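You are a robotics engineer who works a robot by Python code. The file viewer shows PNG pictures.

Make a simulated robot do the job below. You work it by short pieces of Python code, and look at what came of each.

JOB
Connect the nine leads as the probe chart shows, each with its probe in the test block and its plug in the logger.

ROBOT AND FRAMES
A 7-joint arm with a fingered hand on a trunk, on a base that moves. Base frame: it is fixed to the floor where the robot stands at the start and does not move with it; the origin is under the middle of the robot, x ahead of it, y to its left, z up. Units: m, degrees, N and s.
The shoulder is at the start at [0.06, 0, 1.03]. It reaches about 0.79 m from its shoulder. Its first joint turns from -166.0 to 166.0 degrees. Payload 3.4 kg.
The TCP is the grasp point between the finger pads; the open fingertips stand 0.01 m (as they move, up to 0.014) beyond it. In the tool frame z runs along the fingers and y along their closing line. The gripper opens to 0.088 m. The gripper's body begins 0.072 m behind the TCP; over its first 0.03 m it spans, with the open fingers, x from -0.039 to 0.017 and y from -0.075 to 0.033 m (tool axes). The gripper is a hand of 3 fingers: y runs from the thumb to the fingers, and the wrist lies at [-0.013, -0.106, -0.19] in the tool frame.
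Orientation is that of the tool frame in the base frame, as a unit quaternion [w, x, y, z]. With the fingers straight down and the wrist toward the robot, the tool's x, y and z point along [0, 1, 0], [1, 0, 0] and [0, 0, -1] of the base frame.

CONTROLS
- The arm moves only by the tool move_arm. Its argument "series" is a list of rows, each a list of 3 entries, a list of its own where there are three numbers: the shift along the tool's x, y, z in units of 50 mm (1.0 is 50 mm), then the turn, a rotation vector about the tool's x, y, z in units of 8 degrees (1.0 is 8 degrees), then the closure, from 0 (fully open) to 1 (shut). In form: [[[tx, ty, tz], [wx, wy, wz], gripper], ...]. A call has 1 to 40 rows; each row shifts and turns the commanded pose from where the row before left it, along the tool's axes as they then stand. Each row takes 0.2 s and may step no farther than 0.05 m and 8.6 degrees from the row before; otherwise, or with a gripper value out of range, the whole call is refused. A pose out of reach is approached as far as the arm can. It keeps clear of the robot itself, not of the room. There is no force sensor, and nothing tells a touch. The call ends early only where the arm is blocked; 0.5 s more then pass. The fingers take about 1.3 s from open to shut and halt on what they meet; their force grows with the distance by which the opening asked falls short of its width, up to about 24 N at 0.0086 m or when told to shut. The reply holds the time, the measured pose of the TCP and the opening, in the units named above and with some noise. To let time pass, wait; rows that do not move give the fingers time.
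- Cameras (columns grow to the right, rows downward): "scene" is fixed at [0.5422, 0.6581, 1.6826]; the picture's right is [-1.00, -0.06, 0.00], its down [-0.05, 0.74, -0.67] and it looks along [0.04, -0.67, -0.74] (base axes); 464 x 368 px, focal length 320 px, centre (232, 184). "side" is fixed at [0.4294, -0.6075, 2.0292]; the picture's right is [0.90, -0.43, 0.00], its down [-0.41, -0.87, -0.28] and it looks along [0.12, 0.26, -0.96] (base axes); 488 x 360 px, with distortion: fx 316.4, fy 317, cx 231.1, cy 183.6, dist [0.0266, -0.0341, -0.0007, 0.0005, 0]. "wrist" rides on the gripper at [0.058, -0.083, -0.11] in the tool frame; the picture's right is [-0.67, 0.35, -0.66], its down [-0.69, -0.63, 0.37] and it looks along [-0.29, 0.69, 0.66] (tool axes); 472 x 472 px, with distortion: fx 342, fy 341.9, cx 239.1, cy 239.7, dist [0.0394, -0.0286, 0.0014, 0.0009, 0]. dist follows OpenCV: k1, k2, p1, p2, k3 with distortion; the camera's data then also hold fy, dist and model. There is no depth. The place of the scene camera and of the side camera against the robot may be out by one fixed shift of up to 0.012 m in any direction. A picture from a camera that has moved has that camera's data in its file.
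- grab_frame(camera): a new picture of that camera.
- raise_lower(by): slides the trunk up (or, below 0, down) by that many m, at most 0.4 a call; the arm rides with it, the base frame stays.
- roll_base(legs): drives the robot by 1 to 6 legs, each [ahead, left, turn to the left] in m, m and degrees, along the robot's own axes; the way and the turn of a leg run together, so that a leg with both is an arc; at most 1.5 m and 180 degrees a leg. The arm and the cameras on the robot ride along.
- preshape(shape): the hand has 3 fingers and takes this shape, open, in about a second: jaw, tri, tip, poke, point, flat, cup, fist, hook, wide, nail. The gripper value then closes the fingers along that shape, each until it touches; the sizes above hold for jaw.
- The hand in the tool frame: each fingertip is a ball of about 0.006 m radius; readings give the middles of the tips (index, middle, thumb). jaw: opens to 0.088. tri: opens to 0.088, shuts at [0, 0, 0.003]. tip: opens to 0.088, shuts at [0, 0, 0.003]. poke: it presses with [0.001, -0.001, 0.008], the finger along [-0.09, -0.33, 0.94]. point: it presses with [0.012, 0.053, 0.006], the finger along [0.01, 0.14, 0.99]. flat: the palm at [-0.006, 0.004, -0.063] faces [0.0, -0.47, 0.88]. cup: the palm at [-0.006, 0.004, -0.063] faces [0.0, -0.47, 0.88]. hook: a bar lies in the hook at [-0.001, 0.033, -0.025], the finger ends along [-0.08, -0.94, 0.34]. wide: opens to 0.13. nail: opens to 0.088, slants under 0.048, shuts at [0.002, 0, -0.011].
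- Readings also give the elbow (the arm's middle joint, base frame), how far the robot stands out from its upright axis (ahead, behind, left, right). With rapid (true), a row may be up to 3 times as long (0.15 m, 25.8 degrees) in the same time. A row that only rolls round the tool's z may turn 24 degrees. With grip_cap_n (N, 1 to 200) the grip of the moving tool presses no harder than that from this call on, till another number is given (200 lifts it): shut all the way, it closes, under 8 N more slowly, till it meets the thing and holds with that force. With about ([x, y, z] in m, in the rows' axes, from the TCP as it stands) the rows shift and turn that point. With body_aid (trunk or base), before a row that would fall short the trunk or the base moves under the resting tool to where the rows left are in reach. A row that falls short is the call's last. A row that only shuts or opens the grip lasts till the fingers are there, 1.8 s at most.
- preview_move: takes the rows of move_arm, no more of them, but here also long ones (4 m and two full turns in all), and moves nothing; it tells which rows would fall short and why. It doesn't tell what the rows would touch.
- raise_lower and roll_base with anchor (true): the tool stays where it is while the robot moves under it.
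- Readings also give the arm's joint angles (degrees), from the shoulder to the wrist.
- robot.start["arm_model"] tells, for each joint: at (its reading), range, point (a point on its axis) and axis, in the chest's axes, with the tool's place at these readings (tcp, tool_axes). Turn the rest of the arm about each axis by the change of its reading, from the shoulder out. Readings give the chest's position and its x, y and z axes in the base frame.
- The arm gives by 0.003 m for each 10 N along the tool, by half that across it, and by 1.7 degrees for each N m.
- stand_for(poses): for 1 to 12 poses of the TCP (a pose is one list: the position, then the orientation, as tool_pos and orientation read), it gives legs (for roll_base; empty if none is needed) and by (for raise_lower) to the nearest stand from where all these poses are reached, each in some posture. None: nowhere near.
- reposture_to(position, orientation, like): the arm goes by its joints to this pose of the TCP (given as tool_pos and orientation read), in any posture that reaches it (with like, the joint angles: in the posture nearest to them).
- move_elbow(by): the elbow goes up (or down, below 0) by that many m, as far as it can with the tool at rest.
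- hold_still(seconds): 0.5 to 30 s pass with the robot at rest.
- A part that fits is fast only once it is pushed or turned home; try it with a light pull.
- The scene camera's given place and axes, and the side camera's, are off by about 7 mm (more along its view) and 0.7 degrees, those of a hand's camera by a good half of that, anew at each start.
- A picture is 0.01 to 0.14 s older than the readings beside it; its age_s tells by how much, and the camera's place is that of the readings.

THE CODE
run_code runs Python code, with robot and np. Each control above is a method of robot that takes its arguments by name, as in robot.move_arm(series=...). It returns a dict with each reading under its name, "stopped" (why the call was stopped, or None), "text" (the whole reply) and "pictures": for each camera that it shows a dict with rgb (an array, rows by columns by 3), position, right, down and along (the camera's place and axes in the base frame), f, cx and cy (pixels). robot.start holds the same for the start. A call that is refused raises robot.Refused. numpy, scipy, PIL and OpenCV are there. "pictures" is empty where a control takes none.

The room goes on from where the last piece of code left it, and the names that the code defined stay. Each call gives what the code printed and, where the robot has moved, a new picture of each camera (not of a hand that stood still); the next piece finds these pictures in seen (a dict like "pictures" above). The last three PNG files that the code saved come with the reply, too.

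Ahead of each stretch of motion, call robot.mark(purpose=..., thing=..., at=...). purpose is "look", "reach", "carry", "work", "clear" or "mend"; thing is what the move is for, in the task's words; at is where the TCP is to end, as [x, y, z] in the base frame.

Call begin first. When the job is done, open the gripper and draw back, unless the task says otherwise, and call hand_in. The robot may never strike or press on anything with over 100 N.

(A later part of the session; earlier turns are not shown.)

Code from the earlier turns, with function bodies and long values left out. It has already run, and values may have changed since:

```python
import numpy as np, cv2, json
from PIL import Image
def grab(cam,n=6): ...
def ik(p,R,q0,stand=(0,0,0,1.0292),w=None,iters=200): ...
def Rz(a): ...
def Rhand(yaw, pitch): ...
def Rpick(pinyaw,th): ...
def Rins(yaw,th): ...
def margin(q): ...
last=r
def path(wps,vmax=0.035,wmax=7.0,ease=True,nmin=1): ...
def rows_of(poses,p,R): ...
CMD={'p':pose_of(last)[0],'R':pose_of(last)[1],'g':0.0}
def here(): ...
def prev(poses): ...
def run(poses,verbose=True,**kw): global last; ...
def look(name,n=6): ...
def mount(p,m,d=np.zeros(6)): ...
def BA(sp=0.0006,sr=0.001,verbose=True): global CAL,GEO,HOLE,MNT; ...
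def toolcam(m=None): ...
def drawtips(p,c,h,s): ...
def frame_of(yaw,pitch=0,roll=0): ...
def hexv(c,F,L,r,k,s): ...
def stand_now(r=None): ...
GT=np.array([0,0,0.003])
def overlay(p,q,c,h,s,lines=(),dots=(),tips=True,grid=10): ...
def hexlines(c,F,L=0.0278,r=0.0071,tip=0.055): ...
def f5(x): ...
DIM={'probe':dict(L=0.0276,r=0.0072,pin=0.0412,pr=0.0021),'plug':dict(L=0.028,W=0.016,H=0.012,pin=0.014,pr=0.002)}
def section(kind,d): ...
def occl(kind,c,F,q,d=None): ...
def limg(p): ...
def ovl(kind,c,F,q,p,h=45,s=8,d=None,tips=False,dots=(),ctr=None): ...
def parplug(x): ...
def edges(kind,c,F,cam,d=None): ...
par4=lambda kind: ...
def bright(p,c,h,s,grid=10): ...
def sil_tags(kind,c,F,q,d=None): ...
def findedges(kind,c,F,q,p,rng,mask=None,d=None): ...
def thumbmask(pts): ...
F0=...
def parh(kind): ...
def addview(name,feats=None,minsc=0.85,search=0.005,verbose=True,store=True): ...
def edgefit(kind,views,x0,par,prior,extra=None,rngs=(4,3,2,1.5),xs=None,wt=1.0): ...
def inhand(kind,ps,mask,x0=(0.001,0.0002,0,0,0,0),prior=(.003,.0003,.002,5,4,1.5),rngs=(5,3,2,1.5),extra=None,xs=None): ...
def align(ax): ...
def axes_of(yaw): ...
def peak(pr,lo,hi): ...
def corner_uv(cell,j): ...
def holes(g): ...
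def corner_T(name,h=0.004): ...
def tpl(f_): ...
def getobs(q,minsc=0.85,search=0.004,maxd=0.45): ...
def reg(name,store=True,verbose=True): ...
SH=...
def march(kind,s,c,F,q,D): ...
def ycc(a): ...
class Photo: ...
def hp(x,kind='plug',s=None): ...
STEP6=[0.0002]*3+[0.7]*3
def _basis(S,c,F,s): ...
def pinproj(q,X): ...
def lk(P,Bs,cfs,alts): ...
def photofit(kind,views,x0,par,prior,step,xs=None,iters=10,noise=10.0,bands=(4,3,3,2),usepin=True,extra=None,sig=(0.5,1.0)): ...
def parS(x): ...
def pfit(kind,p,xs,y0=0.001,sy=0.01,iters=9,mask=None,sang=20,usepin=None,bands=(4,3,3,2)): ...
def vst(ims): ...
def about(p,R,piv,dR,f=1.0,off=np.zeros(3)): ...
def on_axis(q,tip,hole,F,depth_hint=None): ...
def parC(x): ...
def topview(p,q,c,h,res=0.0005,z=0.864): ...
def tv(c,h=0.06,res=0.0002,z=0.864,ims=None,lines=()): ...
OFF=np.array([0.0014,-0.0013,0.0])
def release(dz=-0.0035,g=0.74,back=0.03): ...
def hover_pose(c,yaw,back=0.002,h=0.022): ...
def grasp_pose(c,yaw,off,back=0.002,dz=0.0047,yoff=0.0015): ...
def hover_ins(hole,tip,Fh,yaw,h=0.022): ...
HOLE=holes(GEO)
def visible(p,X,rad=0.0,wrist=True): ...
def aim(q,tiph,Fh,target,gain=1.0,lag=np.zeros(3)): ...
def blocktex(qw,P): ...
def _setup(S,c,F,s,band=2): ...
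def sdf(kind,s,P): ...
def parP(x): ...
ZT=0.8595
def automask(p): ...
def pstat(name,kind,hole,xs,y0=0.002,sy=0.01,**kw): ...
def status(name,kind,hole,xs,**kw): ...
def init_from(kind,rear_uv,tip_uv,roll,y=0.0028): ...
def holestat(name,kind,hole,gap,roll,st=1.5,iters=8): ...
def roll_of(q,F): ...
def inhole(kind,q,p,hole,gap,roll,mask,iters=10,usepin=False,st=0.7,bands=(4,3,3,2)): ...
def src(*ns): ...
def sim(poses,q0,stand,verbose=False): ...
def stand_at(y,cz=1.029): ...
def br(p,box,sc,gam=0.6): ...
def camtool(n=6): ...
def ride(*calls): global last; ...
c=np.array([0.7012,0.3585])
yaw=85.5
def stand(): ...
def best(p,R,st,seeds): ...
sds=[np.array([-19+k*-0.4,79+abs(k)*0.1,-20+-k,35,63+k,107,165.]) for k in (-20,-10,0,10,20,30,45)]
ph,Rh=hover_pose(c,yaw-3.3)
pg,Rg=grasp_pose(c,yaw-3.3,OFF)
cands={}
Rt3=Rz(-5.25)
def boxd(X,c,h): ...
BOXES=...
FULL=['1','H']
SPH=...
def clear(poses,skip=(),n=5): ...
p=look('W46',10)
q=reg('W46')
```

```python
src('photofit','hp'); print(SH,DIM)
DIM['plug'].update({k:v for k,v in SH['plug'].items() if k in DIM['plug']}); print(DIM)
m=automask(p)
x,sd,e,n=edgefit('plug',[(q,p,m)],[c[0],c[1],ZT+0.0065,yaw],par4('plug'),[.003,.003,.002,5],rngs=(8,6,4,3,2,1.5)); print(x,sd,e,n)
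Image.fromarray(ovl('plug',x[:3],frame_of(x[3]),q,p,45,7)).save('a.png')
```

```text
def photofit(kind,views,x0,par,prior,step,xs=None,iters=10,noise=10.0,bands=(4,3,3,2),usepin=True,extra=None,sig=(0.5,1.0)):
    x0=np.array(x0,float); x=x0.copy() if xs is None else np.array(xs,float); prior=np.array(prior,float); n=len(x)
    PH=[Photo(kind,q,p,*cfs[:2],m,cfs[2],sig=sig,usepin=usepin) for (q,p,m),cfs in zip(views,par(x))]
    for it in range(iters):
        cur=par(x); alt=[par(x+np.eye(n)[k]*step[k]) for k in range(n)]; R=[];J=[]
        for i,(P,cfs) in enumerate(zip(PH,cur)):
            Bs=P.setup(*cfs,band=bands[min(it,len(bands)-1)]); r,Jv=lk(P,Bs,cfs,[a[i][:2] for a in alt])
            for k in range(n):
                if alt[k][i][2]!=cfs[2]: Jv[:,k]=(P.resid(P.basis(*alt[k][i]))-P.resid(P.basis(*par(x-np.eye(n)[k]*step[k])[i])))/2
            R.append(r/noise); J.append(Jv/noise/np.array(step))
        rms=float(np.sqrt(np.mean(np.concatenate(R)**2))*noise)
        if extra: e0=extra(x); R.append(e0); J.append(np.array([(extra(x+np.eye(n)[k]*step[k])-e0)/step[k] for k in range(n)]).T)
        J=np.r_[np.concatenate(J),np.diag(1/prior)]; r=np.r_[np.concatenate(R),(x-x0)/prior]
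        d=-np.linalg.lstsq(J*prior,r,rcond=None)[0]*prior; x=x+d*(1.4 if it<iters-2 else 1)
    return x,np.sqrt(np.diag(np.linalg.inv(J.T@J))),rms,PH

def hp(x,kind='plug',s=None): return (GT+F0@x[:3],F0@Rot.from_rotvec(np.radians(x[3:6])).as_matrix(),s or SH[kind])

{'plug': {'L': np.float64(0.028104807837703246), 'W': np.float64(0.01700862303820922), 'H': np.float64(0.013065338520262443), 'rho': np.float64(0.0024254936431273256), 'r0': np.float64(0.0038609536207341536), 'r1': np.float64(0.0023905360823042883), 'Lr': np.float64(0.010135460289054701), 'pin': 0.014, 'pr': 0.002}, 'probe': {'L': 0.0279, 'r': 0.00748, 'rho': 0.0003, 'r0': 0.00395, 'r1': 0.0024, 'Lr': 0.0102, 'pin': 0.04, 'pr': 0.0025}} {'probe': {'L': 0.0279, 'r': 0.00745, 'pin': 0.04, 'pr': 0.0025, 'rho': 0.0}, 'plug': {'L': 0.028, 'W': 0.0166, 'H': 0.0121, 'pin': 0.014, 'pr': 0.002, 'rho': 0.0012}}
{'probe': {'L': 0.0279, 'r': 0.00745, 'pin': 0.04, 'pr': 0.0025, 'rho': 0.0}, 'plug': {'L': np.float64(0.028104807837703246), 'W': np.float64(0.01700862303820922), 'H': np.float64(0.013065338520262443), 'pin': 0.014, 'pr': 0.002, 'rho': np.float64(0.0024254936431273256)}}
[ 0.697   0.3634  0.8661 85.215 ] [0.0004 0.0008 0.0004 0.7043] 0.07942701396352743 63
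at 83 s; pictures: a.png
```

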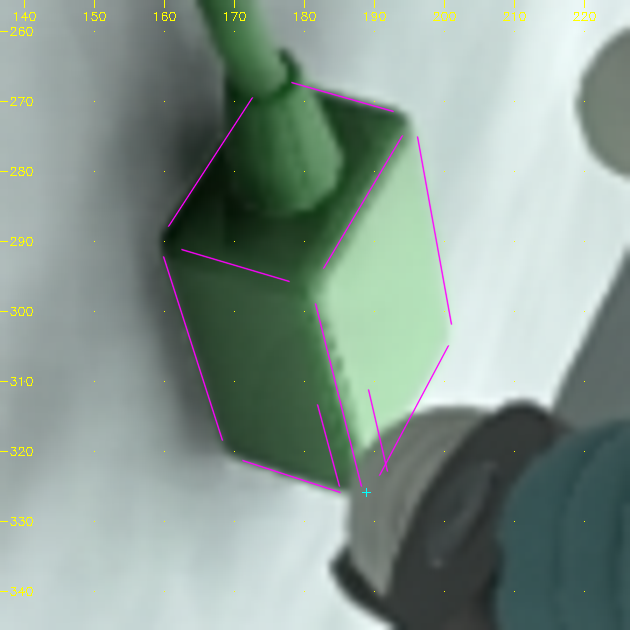

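```python
def tfit(kind,q,p,c,yaw,xs=None,sxy=0.01,sz=0.005,usepin=False,iters=10):
    par=lambda x:[(x[:3],frame_of(x[3]),SH[kind])]
    x,sd_,e,PH=photofit(kind,[(q,p,automask(p))],[c[0],c[1],ZT+0.0065,yaw],par,[sxy,sxy,sz,6],[STEP6[0]]*3+[STEP6[3]],xs=xs,iters=iters,usepin=usepin)
    print('photo',x.round(4),'sd',sd_.round(4),'rms',round(e,2)); return x,PH[0].picture(*par(x)[0],5)
x1,a=tfit('plug',q,p,c,yaw,xs=x)
x2,b=tfit('plug',q,p,c,yaw,xs=x,sz=0.0001)
Image.fromarray(vst([a,b])).save('a.png')
DIM['plug'].update(W=0.0166,H=0.0121,rho=0.0012,L=0.028)
x3,sd,e,n=edgefit('plug',[(q,p,m)],[c[0],c[1],ZT+0.0065,yaw],par4('plug'),[.01,.01,.005,5],rngs=(3,2,1.5),xs=x); print(x3,sd,e,n)
print(q['position'],q['tp'])
```

```text
photo [ 0.697   0.3634  0.8659 84.6864] sd [0.0002 0.0005 0.0002 0.2287] rms 1.16
photo [ 0.6971  0.3633  0.866  84.7322] sd [0.0001 0.0002 0.0001 0.1674] rms 1.16
[ 0.6966  0.3644  0.8657 85.8331] [0.0004 0.0008 0.0004 0.636 ] 0.09845641308792198 68
[0.7699 0.2116 0.9336] [0.6993 0.3476 0.8905]
at 83 s; pictures: a.png
```

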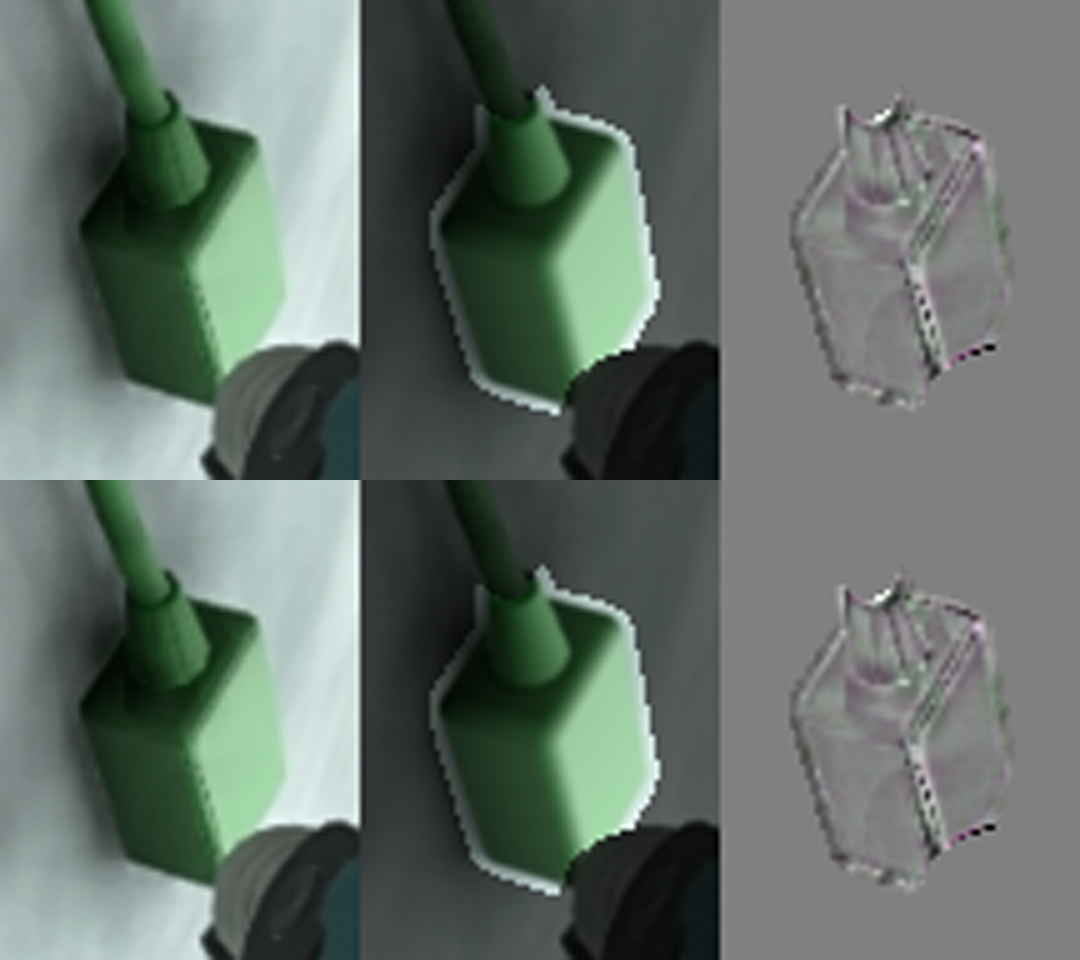

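```python
cp=x1[:2]; off=q['tp']-CMD['p']
pg,Rg=grasp_pose(cp,yaw-3.3,off); p0=CMD['p'].copy()
robot.mark(purpose='reach',thing='green plug',at=list(pg))
ps=[(np.r_[p0[:2]+0.85*(pg-p0)[:2],p0[2]-0.011],Rg,0.72),(np.r_[pg[:2],pg[2]+0.004],Rg,0.72),(pg,Rg,0.72)]
prev(ps); run(ps)
p=look('W47',10); q=reg('W47')
def rel(q,x):
    cc=F0.T@(q['tR'].T@(x[:3]-q['tp'])-GT); print('centre in F0',(cc*1000).round(1)); return cc
x1,a=tfit('plug',q,p,cp,84.7,xs=np.r_[x1[:3]+(q['tp']-CMD['p']-off)*[1,1,0],84.7]); rel(q,x1)
Image.fromarray(vst([a,ovl('plug',x1[:3],frame_of(x1[3]),q,p,60,6)])).save('a.png')
```

```text
every row is in reach
fingertips at the last pose, as now bent (base frame): [[0.68, 0.365, 0.863], [0.698, 0.339, 0.899], [0.717, 0.36, 0.865]]
[3 rows] t=83.7 stop=None pos=[0.6981 0.3602 0.8676] err_mm=[ 0.7 -3.1  2.1] err_deg=[ 0.28  0.06 -0.24] gap=0.0265 J=[-22.5, 79.5, -25.0, 39.7, 69.0, 103.0, 167.2] cz=1.1005
W47 cam in tool [ 0.0574 -0.0831 -0.1107] rot diff [0.14 0.13 0.02]
W47 no features; tp-cmd [ 0.4 -3.3  3.3]
photo [ 0.6992  0.3619  0.8665 83.943 ] sd [0.0007 0.0011 0.0004 0.5852] rms 1.24
centre in F0 [-0.1 -1.1 -0.1]
at 84 s; pictures: scene, wrist, side, a.png
```

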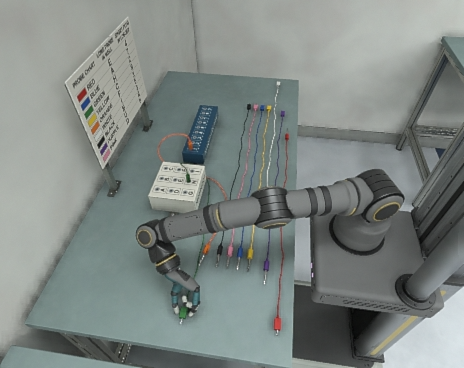

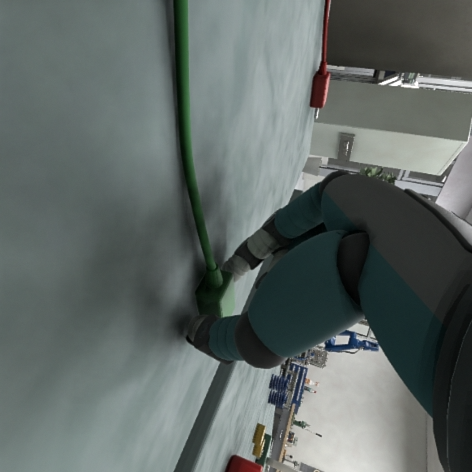

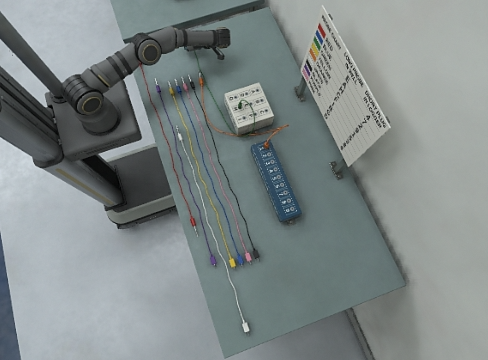

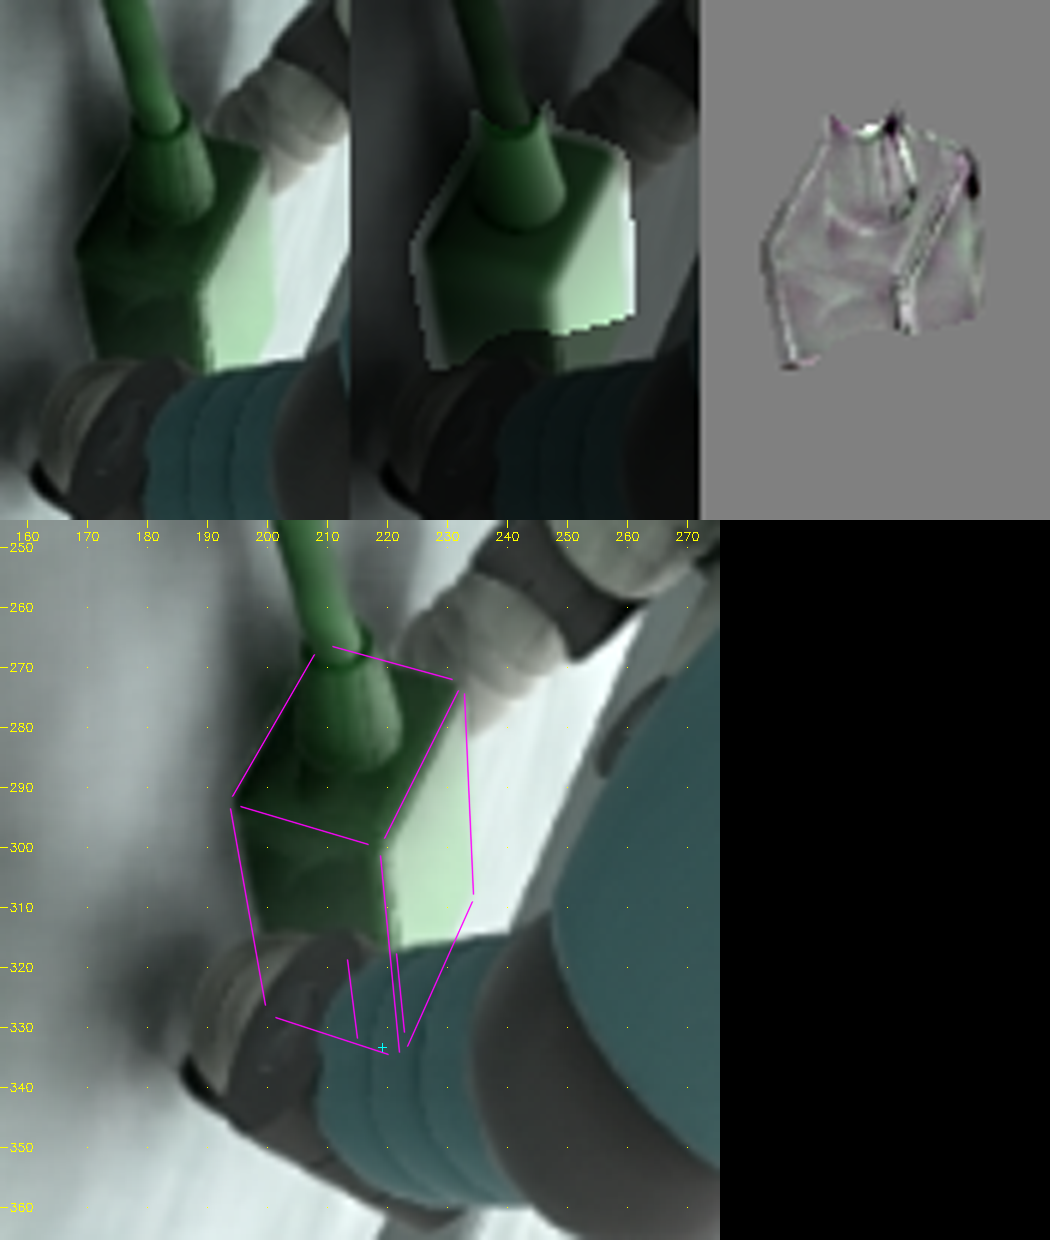

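```python
p0,R0,_=here()
run([(p0+[0,0,0.0012],R0,0.8),(p0+[0,0,0.0012],R0,1.0)],grip_cap_n=15)
robot.mark(purpose='carry',thing='green plug',at=list(HOLE['2']+[0,0,0.016]))
ps=[(p0+[0,0,0.008],R0,1),(p0+[-0.002,-0.004,0.022],R0,1),(p0+[-0.006,-0.012,0.038],R0,1)]
prev(ps); run(ps)
p=look('W48',10); q=reg('W48')
xh,ch,Fh,tip,P=pfit('plug',p,np.array([0.001,0.002,0,0,0,3.]),y0=0.002)
Image.fromarray(vst([P.picture(*hp(xh,'plug'),5),ovl('plug',ch,Fh,toolcam(),p,60,6)])).save('a.png')
```

```text
[2 rows] t=84.6 stop=None pos=[0.6971 0.3592 0.8688] err_mm=[-0.3 -4.1  2.1] err_deg=[ 0.21  0.14 -0.21] gap=0.0171 J=[-22.4, 79.7, -25.0, 39.3, 69.0, 103.1, 167.6] cz=1.1003
every row is in reach
fingertips at the last pose, as now bent (base frame): [[0.68, 0.353, 0.903], [0.691, 0.322, 0.941], [0.704, 0.349, 0.903]]
[3 rows] t=85.8 stop=None pos=[0.6918 0.3488 0.903 ] err_mm=[ 0.4 -2.5 -0.5] err_deg=[ 0.02  0.04 -0.35] gap=0.0174 J=[-23.4, 71.7, -25.7, 48.2, 67.1, 104.5, 165.5] cz=1.0992
W48 cam in tool [ 0.0582 -0.0862 -0.111 ] rot diff [ 0.05  0.16 -0.11]
W48 no features; tp-cmd [ 3.2 -3.8  0.5]
mm [ 1.5  2.8 -1.6] deg [0.2 0.5 5.2] sd [0.4 0.3 0.2] [0.3 0.3 0.5] rms 1.2 tip [29.5  5.4 -1.8]
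at 86 s; pictures: scene, wrist, side, a.png
```

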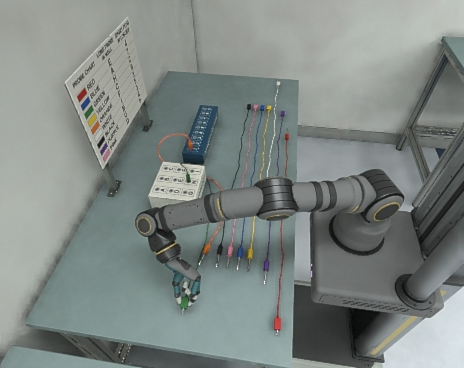

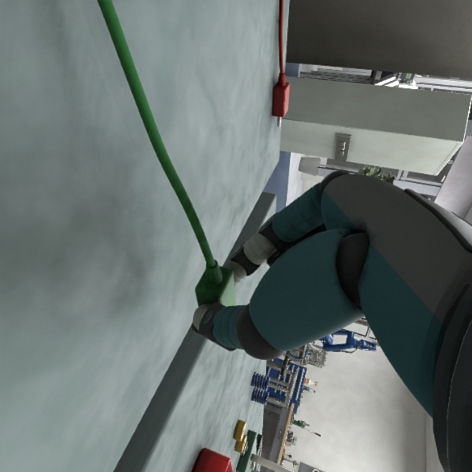

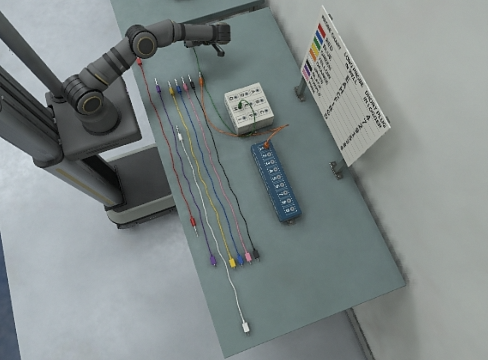

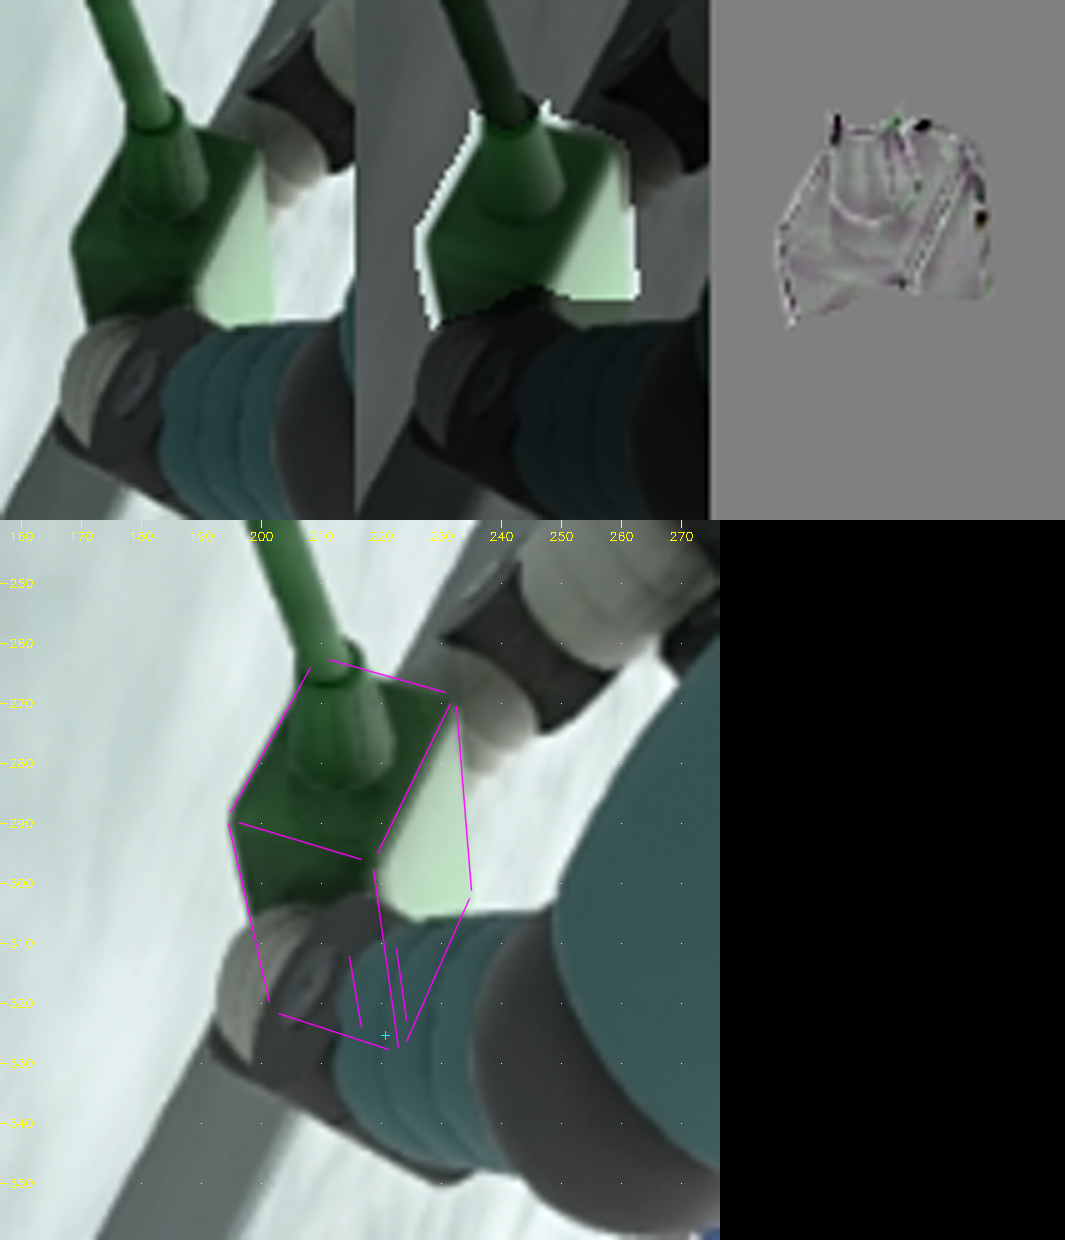

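```python
def allsol(p,R,st,seeds):
    o=[]
    for s in seeds:
        q_,e,el=ik(p,R,s,st,iters=40)
        if e<5e-4 and el[2]>1.02 and q_[1]>0: o.append((margin(q_),q_))
    o.sort(key=lambda a:-a[0]); return o
SD=[np.array([a,60,b,80,c_,d,e_],float) for (a,b) in((-50,-60),(0,0),(50,50)) for (c_,d,e_) in((50,90,150),(-20,40,140),(100,40,0),(-90,20,-10),(20,30,20),(-50,-40,150))]
T={'s2':(HOLE['2']+[0,0,.02],Rins(22,45)),'s5':(HOLE['5']+[0,0,.02],Rins(22,45)),'s9':(HOLE['9']+[0,0,.02],Rins(22,45)),'C':(HOLE['C']+[0,0,.02],Rins(0,45)),'B':(HOLE['B']+[0,0,.02],Rins(20,45)),'E':(HOLE['E']+[0,0,.02],Rins(60,45)),
 'yel':([0.532,0.176,.866],Rpick(85,45)),'blk':([0.622,0.17,.866],Rpick(85,45)),'org':([0.663,0.167,.866],Rpick(72,45)),'redplug':([0.46,0.372,.866],Rpick(85,45)),'blkplug':([0.567,-0.565,.866],Rpick(-95,45)),'redprobe':([0.397,-0.363,.866],Rpick(-95,45)),'whp':([0.486,-0.027,.866],Rpick(88,45))}
for sy,cz in((0.0,1.10),(0.0,1.03),(0.06,1.10)):
    print('stand',sy,cz)
    for k,(p_,R_) in T.items():
        o=allsol(np.array(p_),R_,stand_at(sy,cz),SD); print('  ',k,[(round(m),q_.round(0).astype(int).tolist()) for m,q_ in o[:2]])
```

```text
stand 0.0 1.1
   s2 [(77, [29, 41, 5, 100, -9, -17, 62]), (77, [18, 41, -8, 100, -21, -18, 81])]
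   s5 [(69, [38, 49, 3, 85, -55, -15, 103]), (69, [41, 49, 7, 85, -53, -13, 98])]
   s9 [(48, [51, 70, 11, 47, 50, 21, -14]), (47, [56, 71, 22, 47, 33, 19, -6])]
   C [(53, [-24, 48, -23, 88, 111, -28, -7]), (52, [-25, 48, -25, 88, 112, -27, -8])]
   B [(77, [-15, 41, -11, 95, 72, -19, 11]), (68, [-38, 50, -42, 95, 55, -5, 46])]
   E [(78, [33, 40, 27, 102, -63, -15, 89]), (77, [34, 41, 29, 102, -62, -14, 87])]
   yel [(31, [-27, 48, -18, 102, 55, 84, 141]), (31, [-28, 48, -18, 102, 55, 84, 141])]
   blk [(22, [-7, 61, 4, 73, -142, -87, -22]), (21, [-20, 62, -16, 73, 53, 94, 151])]
   org [(29, [-5, 62, 4, 70, -135, -82, -16]), (26, [-3, 62, 8, 70, -138, -81, -15])]
   redplug [(42, [-56, 49, -18, 101, -103, -73, -26]), (19, [-70, 54, -34, 101, 87, 83, 153])]
   blkplug [(57, [60, 61, 8, 74, -40, -10, -33]), (57, [61, 61, 9, 74, -38, -10, -35])]
   redprobe [(70, [81, 30, 14, 143, -24, -45, -63]), (66, [60, 29, -6, 143, -26, -49, -51])]
   whp [(33, [27, 45, 11, 106, 13, 82, 138]), (32, [30, 46, 14, 106, 11, 82, 140])]
stand 0.0 1.03
   s2 [(87, [28, 31, 4, 101, -21, -8, 76]), (87, [28, 31, 4, 101, -21, -8, 75])]
   s5 [(75, [54, 43, 26, 86, 56, 2, -20]), (75, [56, 43, 28, 86, 36, 2, 0])]
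   s9 [(57, [47, 61, 1, 48, 51, 28, -5]), (57, [50, 61, 8, 48, 43, 26, -2])]
   C [(56, [-52, 62, -70, 88, 26, 23, 99]), (55, [-52, 63, -72, 88, 30, 23, 96])]
   B [(74, [-45, 44, -52, 95, 16, 5, 83]), (73, [-46, 45, -53, 95, 27, 6, 73])]
   E [(84, [44, 34, 41, 102, 72, 8, -45]), (80, [51, 38, 51, 102, 36, 4, -14])]
   yel [(26, [-29, 37, -21, 105, -128, -89, -33]), (25, [-30, 37, -22, 105, 52, 90, 147])]
   blk [(22, [-8, 51, 2, 76, -140, -93, -18]), (18, [-17, 51, -11, 76, -132, -97, -23])]
   org [(28, [-5, 52, 3, 73, -134, -87, -11]), (22, [-16, 53, -14, 73, -123, -93, -16])]
   redplug [(31, [-71, 42, -36, 103, -100, -84, -20]), (30, [-18, 40, 29, 103, -134, -57, -6])]
   blkplug [(67, [59, 51, 6, 77, -77, -8, 7]), (66, [67, 52, 18, 77, -62, -2, -15])]
   redprobe [(77, [38, 12, -28, 146, -37, -38, -37]), (74, [17, 15, -49, 146, -39, -41, -30])]
   whp [(26, [38, 35, 24, 109, 10, 89, 145]), (24, [26, 33, 10, 109, 15, 91, 139])]
stand 0.06 1.1
   s2 [(73, [31, 45, -1, 92, -40, -16, 92]), (72, [38, 46, 8, 92, -32, -14, 78])]
   s5 [(58, [58, 60, 28, 71, 59, 5, -33]), (57, [26, 59, -24, 71, 107, 28, -43])]
   s9 []
   C [(57, [-20, 48, -28, 89, 107, -20, -7]), (54, [-21, 49, -30, 89, 110, -19, -8])]
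   B [(77, [-4, 41, -8, 96, 56, -16, 20]), (75, [-15, 43, -21, 96, 46, -12, 37])]
   E [(68, [54, 50, 45, 98, 78, 8, -68]), (64, [42, 44, 30, 98, -88, -16, 108])]
   yel [(30, [-6, 45, -3, 105, 40, 80, 142]), (28, [-22, 48, -22, 105, 50, 87, 134])]
   blk [(22, [-5, 59, -4, 76, 39, 91, 150]), (19, [-1, 59, 2, 76, -145, -90, -27])]
   org [(26, [1, 61, 2, 72, -138, -86, -21]), (19, [-13, 63, -20, 72, 59, 94, 153])]
   redplug [(42, [-50, 44, -17, 111, -108, -73, -33]), (28, [-67, 50, -36, 111, 83, 85, 144])]
   blkplug [(45, [59, 73, 0, 49, -105, -13, 38]), (45, [60, 73, 3, 49, -109, -12, 39])]
   redprobe [(74, [75, 34, 4, 130, -35, -41, -50]), (60, [33, 42, -38, 130, -37, -55, -25])]
   whp [(28, [39, 49, 16, 100, 3, 87, 137]), (28, [48, 51, 27, 100, -4, 87, 144])]
at 86 s; pictures: none, as the robot has not moved
```

```python
ps=path([here(),(np.array([0.66,0.30,0.96]),Rhand(-90,112),1),(np.array([0.635,0.24,1.02]),Rhand(-75,80),1)],vmax=0.035,wmax=7.5)
print(len(ps)); prev(ps); clear(ps); sim(ps,last['joint angles'],stand(),True)
if 'every row is in reach' in robot.preview_move(series=rows_of(ps,CMD['p'],CMD['R']))['text']:
    run(ps)
    r=ride((robot.roll_base,dict(legs=[[-0.002,-0.145,0]])))
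    S6=grab('scene',6); D6=grab('side',6)
    Image.fromarray(np.hstack([br(S6,(130,110,300,340),4,1),br(D6,(140,20,310,250),4,1)])).save('a.png')
```

```text
9
every row is in reach
fingertips at the last pose, as now bent (base frame): [[0.625, 0.233, 1.018], [0.634, 0.253, 1.069], [0.649, 0.241, 1.018]]
clear mm: [(45, 'tcp', 'table', 0), (56, 'thumb2', 'table', 0), (62, 'index', 'table', 0), (67, 'thumb', 'table', 0), (70, 'cam', 'table', 0)]
[0.686 0.343 0.913] [-25.  69. -28.  51.  64. 105. 166.] 0.0 [0.48 0.21 1.16]
[0.675 0.327 0.931] [-28.  65. -31.  54.  59. 107. 168.] 0.0 [0.47 0.22 1.18]
[0.666 0.311 0.948] [-31.  62. -34.  55.  54. 110. 170.] 0.0 [0.46 0.23 1.2 ]
[0.658 0.297 0.964] [-34.  60. -37.  55.  49. 112. 171.] 0.0 [0.46 0.24 1.21]
[0.652 0.283 0.978] [-37.  58. -40.  56.  43. 113. 171.] 0.0 [0.45 0.25 1.21]
[0.646 0.27  0.991] [-40.  56. -43.  57.  37. 114. 170.] 0.0 [0.44 0.25 1.22]
[0.641 0.257 1.004] [-44.  55. -46.  59.  31. 114. 170.] 0.0 [0.43 0.26 1.23]
[0.637 0.246 1.015] [-47.  54. -48.  60.  25. 114. 169.] 0.0 [0.42 0.27 1.23]
[0.635 0.24  1.02 ] [-49.  54. -49.  61.  22. 114. 168.] 0.0 [0.42 0.28 1.23]
[9 rows] t=88.3 stop=None pos=[0.6373 0.2372 1.0196] err_mm=[ 2.3 -2.8 -0.4] err_deg=[ 0.25  0.11 -0.08] gap=0.015 J=[-47.8, 54.4, -47.8, 59.6, 21.0, 114.3, 168.5] cz=1.0993
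None t 90.3 pos [0.6228, 0.0914, 1.0196] q [0.053, 0.79, -0.607, 0.067] gap 0.0159 
 J [-47.8, 54.4, -47.8, 59.7, 21.0, 114.3, 168.6] tips [[0.0001, 0.0118, 0.0025], [-0.0068, -0.0013, -0.0505], [-0.0004, -0.0134, 0.0023]] chest [0.1631, -0.0003, 1.1006] base [0.1597, 0.0018, -5.0]
moved [-0.0152 -0.1459 -0.0006] [ 0.14  0.02 -0.02] sd [0.01 0.   0.03]
at 91 s; pictures: scene, wrist, side, a.png
```

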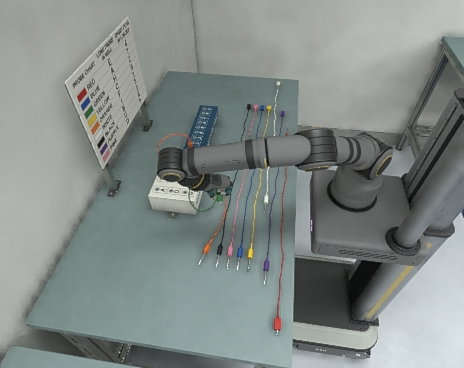

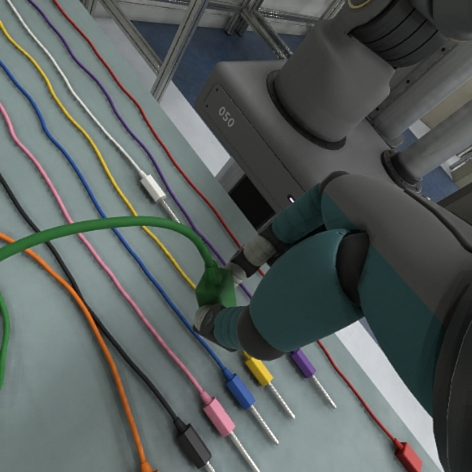

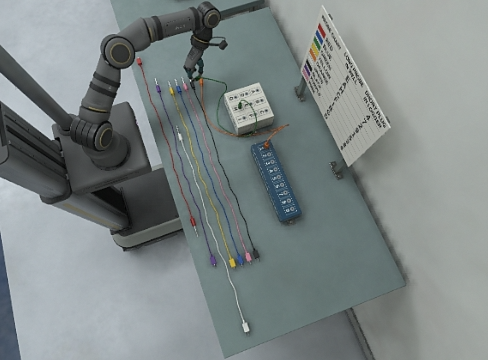

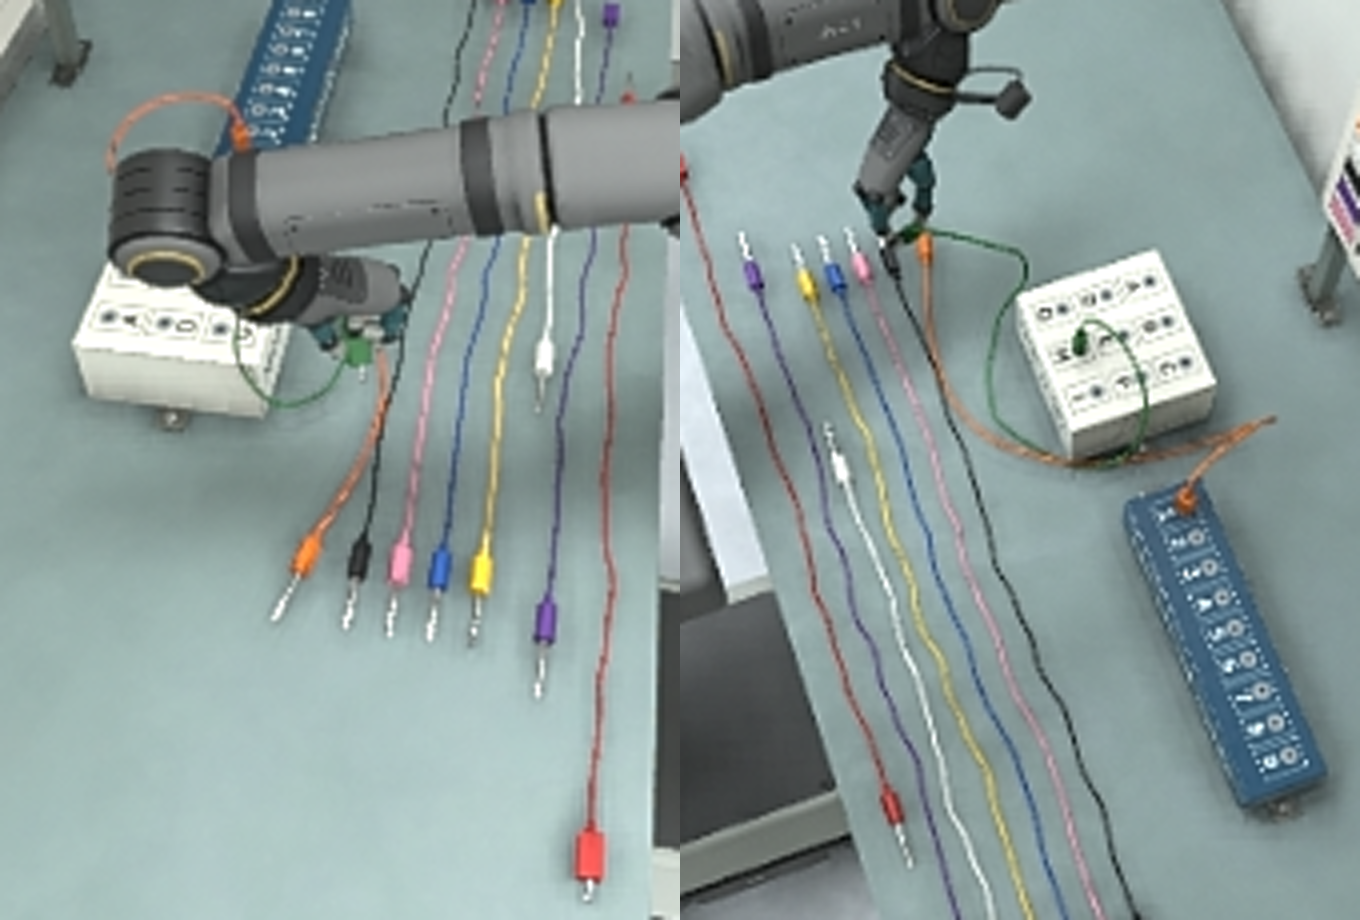

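```python
p=look('W49',8); xh,ch,Fh,tip,P=pfit('plug',p,xh,y0=0.002)
OFF=np.array([0.002,-0.001,0.0])
pi,Ri=hover_ins('2',tip,Fh,22,h=0.026)
ps=path([here(),(np.array([0.585,-0.03,1.05]),Rhand(-55,60),1),(np.array([0.61,-0.19,1.04]),Rhand(-20,48),1),(np.array([0.70,-0.265,1.0]),Rhand(12,45),1),(pi,Ri,1)],vmax=0.035,wmax=7.5)
print(len(ps),pi); prev(ps); clear(ps); sim(ps,last['joint angles'],stand(),True);
```

```text
W49 cam in tool [ 0.0583 -0.0853 -0.11  ] rot diff [-0.01  0.07 -0.03]
mm [ 0.8  0.7 -0.2] deg [-4.2 -4.7 -0.6] sd [0.8 0.7 0.4] [0.8 0.6 1.2] rms 1.29 tip [28.8  0.5  2. ]
17 [ 0.7566 -0.2571  0.9654]
every row is in reach
fingertips at the last pose, as now bent (base frame): [[0.766, -0.269, 0.962], [0.719, -0.272, 0.991], [0.756, -0.246, 0.962]]
clear mm: [(19, 'thumb2', '1', 16), (22, 'tcp', '1', 16), (34, 'thumb', '1', 16), (49, 'mid2', '1', 16), (49, 'tcp', 'logger', 16)]
[0.613 0.08  1.025] [-52.  51. -50.  67.  17. 110. 167.] 0.0 [0.39 0.13 1.25]
[0.601 0.051 1.035] [-58.  45. -53.  78.   9. 103. 163.] 0.0 [0.37 0.14 1.27]
[0.592 0.021 1.043] [-64.  40. -57.  87.   1.  96. 161.] 0.0 [0.34 0.14 1.29]
[ 0.586 -0.01   1.049] [-69.  36. -61.  96.  -6.  89. 161.] 0.0 [0.32 0.13 1.3 ]
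[ 0.585 -0.041  1.05 ] [-74.  33. -65. 103. -13.  81. 161.] 0.0 [0.31 0.13 1.31]
[ 0.587 -0.074  1.049] [-77.  28. -69. 111. -21.  71. 159.] 0.0 [0.3  0.11 1.32]
[ 0.591 -0.107  1.048] [-80.  25. -74. 117. -29.  61. 159.] 0.0 [0.29 0.1  1.33]
[ 0.596 -0.139  1.045] [-81.  22. -79. 123. -37.  51. 158.] 0.0 [0.28 0.09 1.34]
[ 0.603 -0.168  1.043] [-81.  22. -84. 127. -45.  40. 159.] 0.0 [0.28 0.08 1.34]
[ 0.611 -0.192  1.04 ] [-78.  23. -87. 131. -52.  27. 160.] 0.0 [0.29 0.08 1.34]
[ 0.623 -0.214  1.035] [-69.  26. -86. 131. -58.  14. 159.] 0.0 [0.31 0.08 1.33]
[ 0.642 -0.236  1.027] [-57.  34. -82. 128. -62.  -2. 160.] 0.0 [0.34 0.09 1.31]
[ 0.665 -0.254  1.017] [-47.  44. -79. 123. -58. -18. 157.] 0.0 [0.38 0.09 1.28]
[ 0.689 -0.264  1.006] [-38.  50. -76. 118. -54. -29. 153.] 0.0 [0.41 0.08 1.26]
[ 0.715 -0.265  0.991] [-31.  55. -72. 112. -49. -37. 149.] 0.0 [0.44 0.06 1.24]
[ 0.743 -0.261  0.974] [-26.  60. -68. 106. -43. -41. 146.] 0.0 [0.45 0.05 1.22]
[ 0.757 -0.257  0.965] [-25.  63. -66. 103. -41. -43. 144.] 0.0 [0.46 0.04 1.21]
at 91 s; pictures: scene, wrist, side
```

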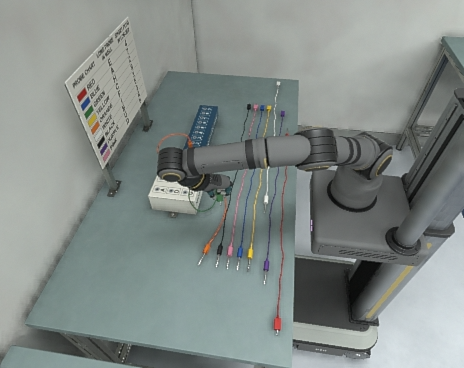

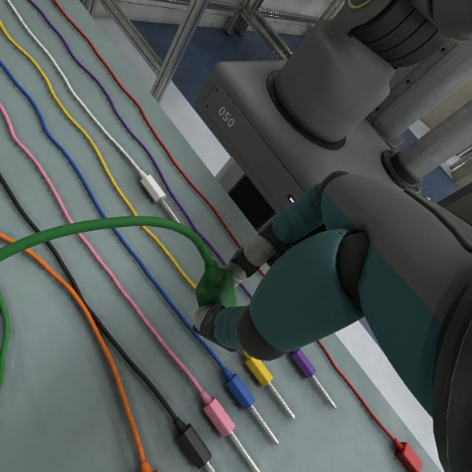

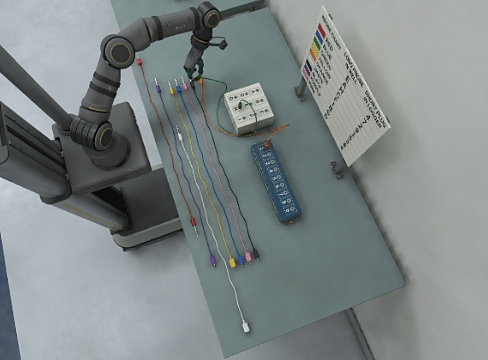

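```python
run(ps)
q,xh,ch,Fh,tip=status('W50','plug','2',xh,y0=0.002)
def fixedviews(name='b.png',sb=(130,80,300,300),db=(170,40,330,270)):
    global S6,D6
    S6=grab('scene',6); D6=grab('side',6); a=br(S6,sb,4,1); b=br(D6,db,4,1); h=max(len(a),len(b))
    Image.fromarray(np.hstack([np.pad(i,((0,h-len(i)),(0,0),(0,0))) for i in(a,b)])).save(name)
fixedviews()
```

```text
[17 rows] t=94.6 stop=None pos=[ 0.7595 -0.2595  0.9615] err_mm=[ 2.9 -2.4 -3.9] err_deg=[ 0.11  0.15 -0.15] gap=0.0159 J=[-19.5, 56.6, -58.3, 102.0, -42.0, -38.1, 137.6] cz=1.1006
W50 cam in tool [ 0.0578 -0.083  -0.1098] rot diff [-0.1  -0.06 -0.05]
 tp-cmd [ 4.  -2.  -3.7]
mm [ 0.6  1.7 -1.3] deg [-3.7 -3.9  0.9] sd [0.5 0.5 0.2] [0.6 0.4 0.6] rms 1.15 tip [28.5  2.2  0.6]
  W50 tip-hole [ 3.8 -2.  22.6] axis [ 0.019 -0.015 -1.   ] sight line meets top at [ 16.9 -11.5] thumb (array([-1,  4]), 0.95)
at 95 s; pictures: scene, wrist, side, a.png, b.png
```

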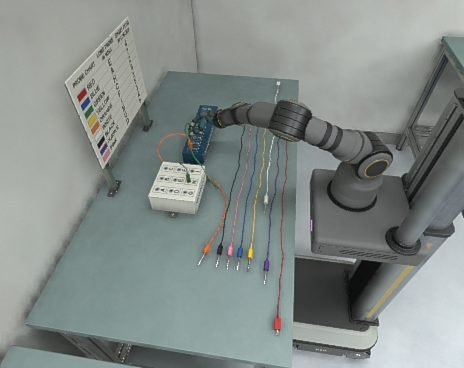

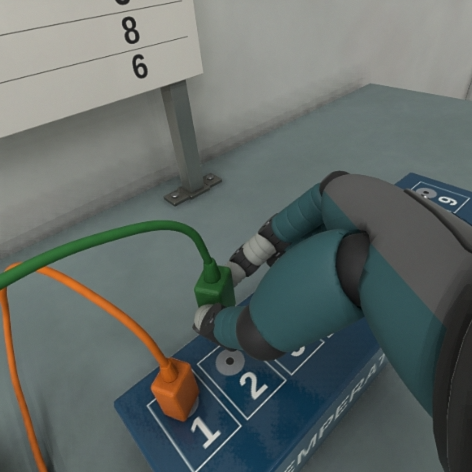

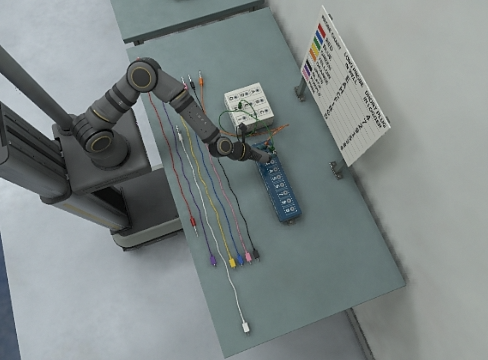

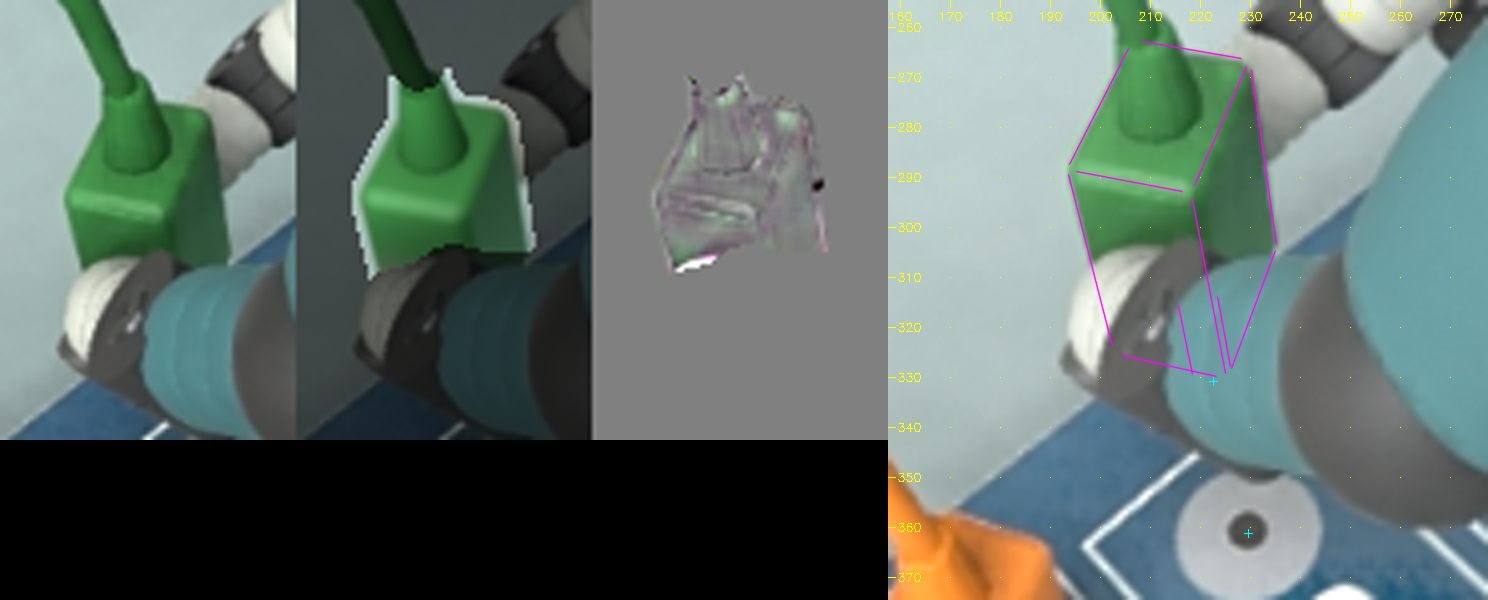

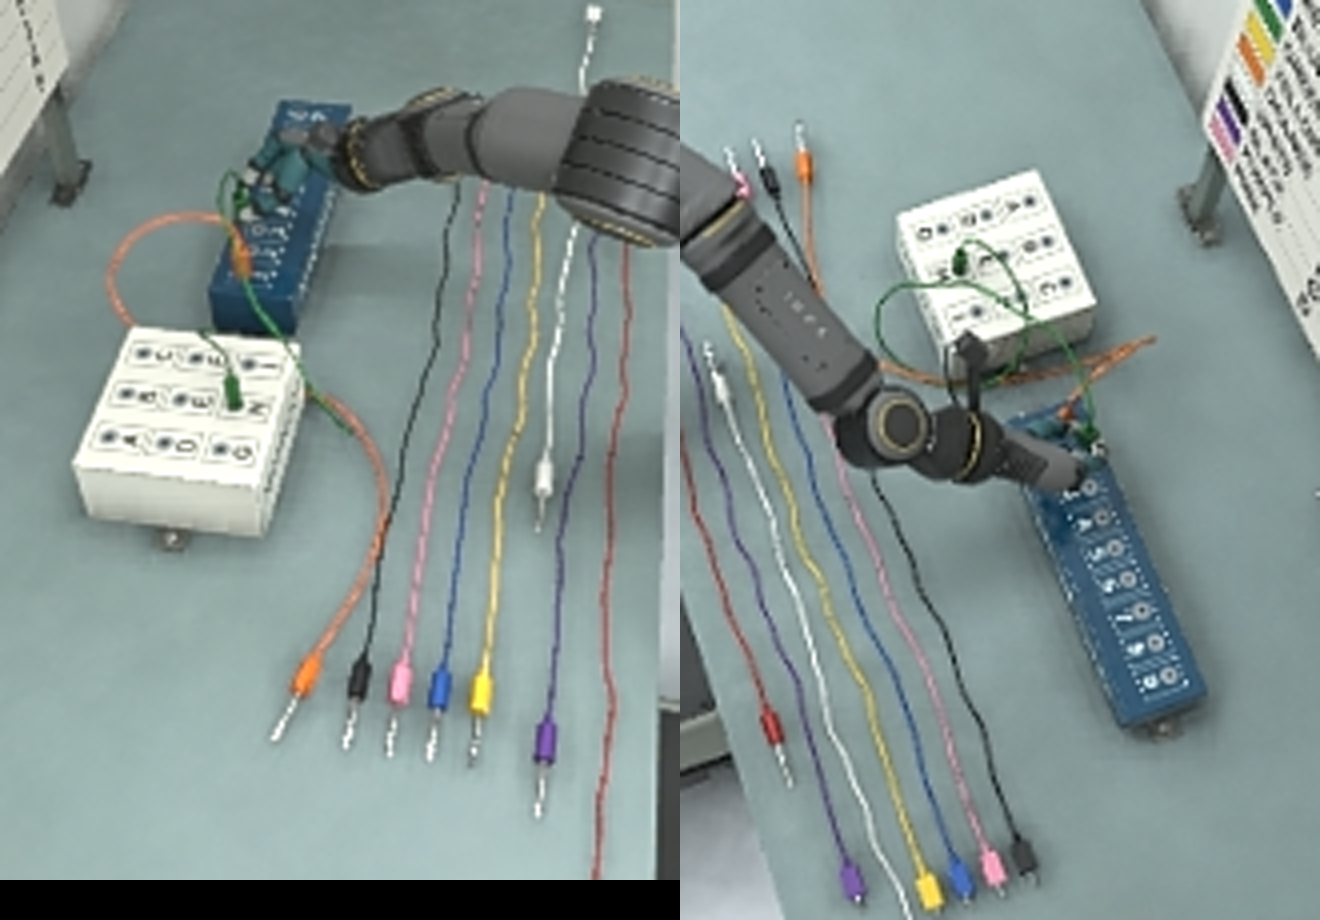

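```python
pa,Ra=aim(q,tip,Fh,HOLE['2']+[0,0,0.0055])
p0,R0,_=here()
run([(np.r_[pa[:2]-[0.0003,0],(p0[2]+pa[2])/2],Ra,1),(pa,Ra,1)])
q,xh,ch,Fh,tip=status('W51','plug','2',xh,y0=0.002,sy=0.001)
```

```text
[2 rows] t=95.8 stop=None pos=[ 0.7559 -0.2575  0.9443] err_mm=[ 2.6 -1.9 -4. ] err_deg=[0.23 0.16 0.02] gap=0.016 J=[-18.6, 57.7, -56.9, 102.1, -41.6, -38.4, 137.3] cz=1.1006
W51 cam in tool [ 0.0598 -0.0833 -0.1098] rot diff [0.04 0.17 0.07]
 tp-cmd [ 3.5 -1.9 -2.4]
mm [ 0.3  1.6 -1.1] deg [-3.8 -4.2  1.2] sd [0.5 0.4 0.2] [0.6 0.4 0.6] rms 1.13 tip [28.3  2.3  0.9]
  W51 tip-hole [-0.8 -0.1  7.1] axis [-0.001 -0.008 -1.   ] sight line meets top at [ 3.1 -2.9] thumb (array([-1,  4]), 0.95)
at 96 s; pictures: scene, wrist, side, a.png
```

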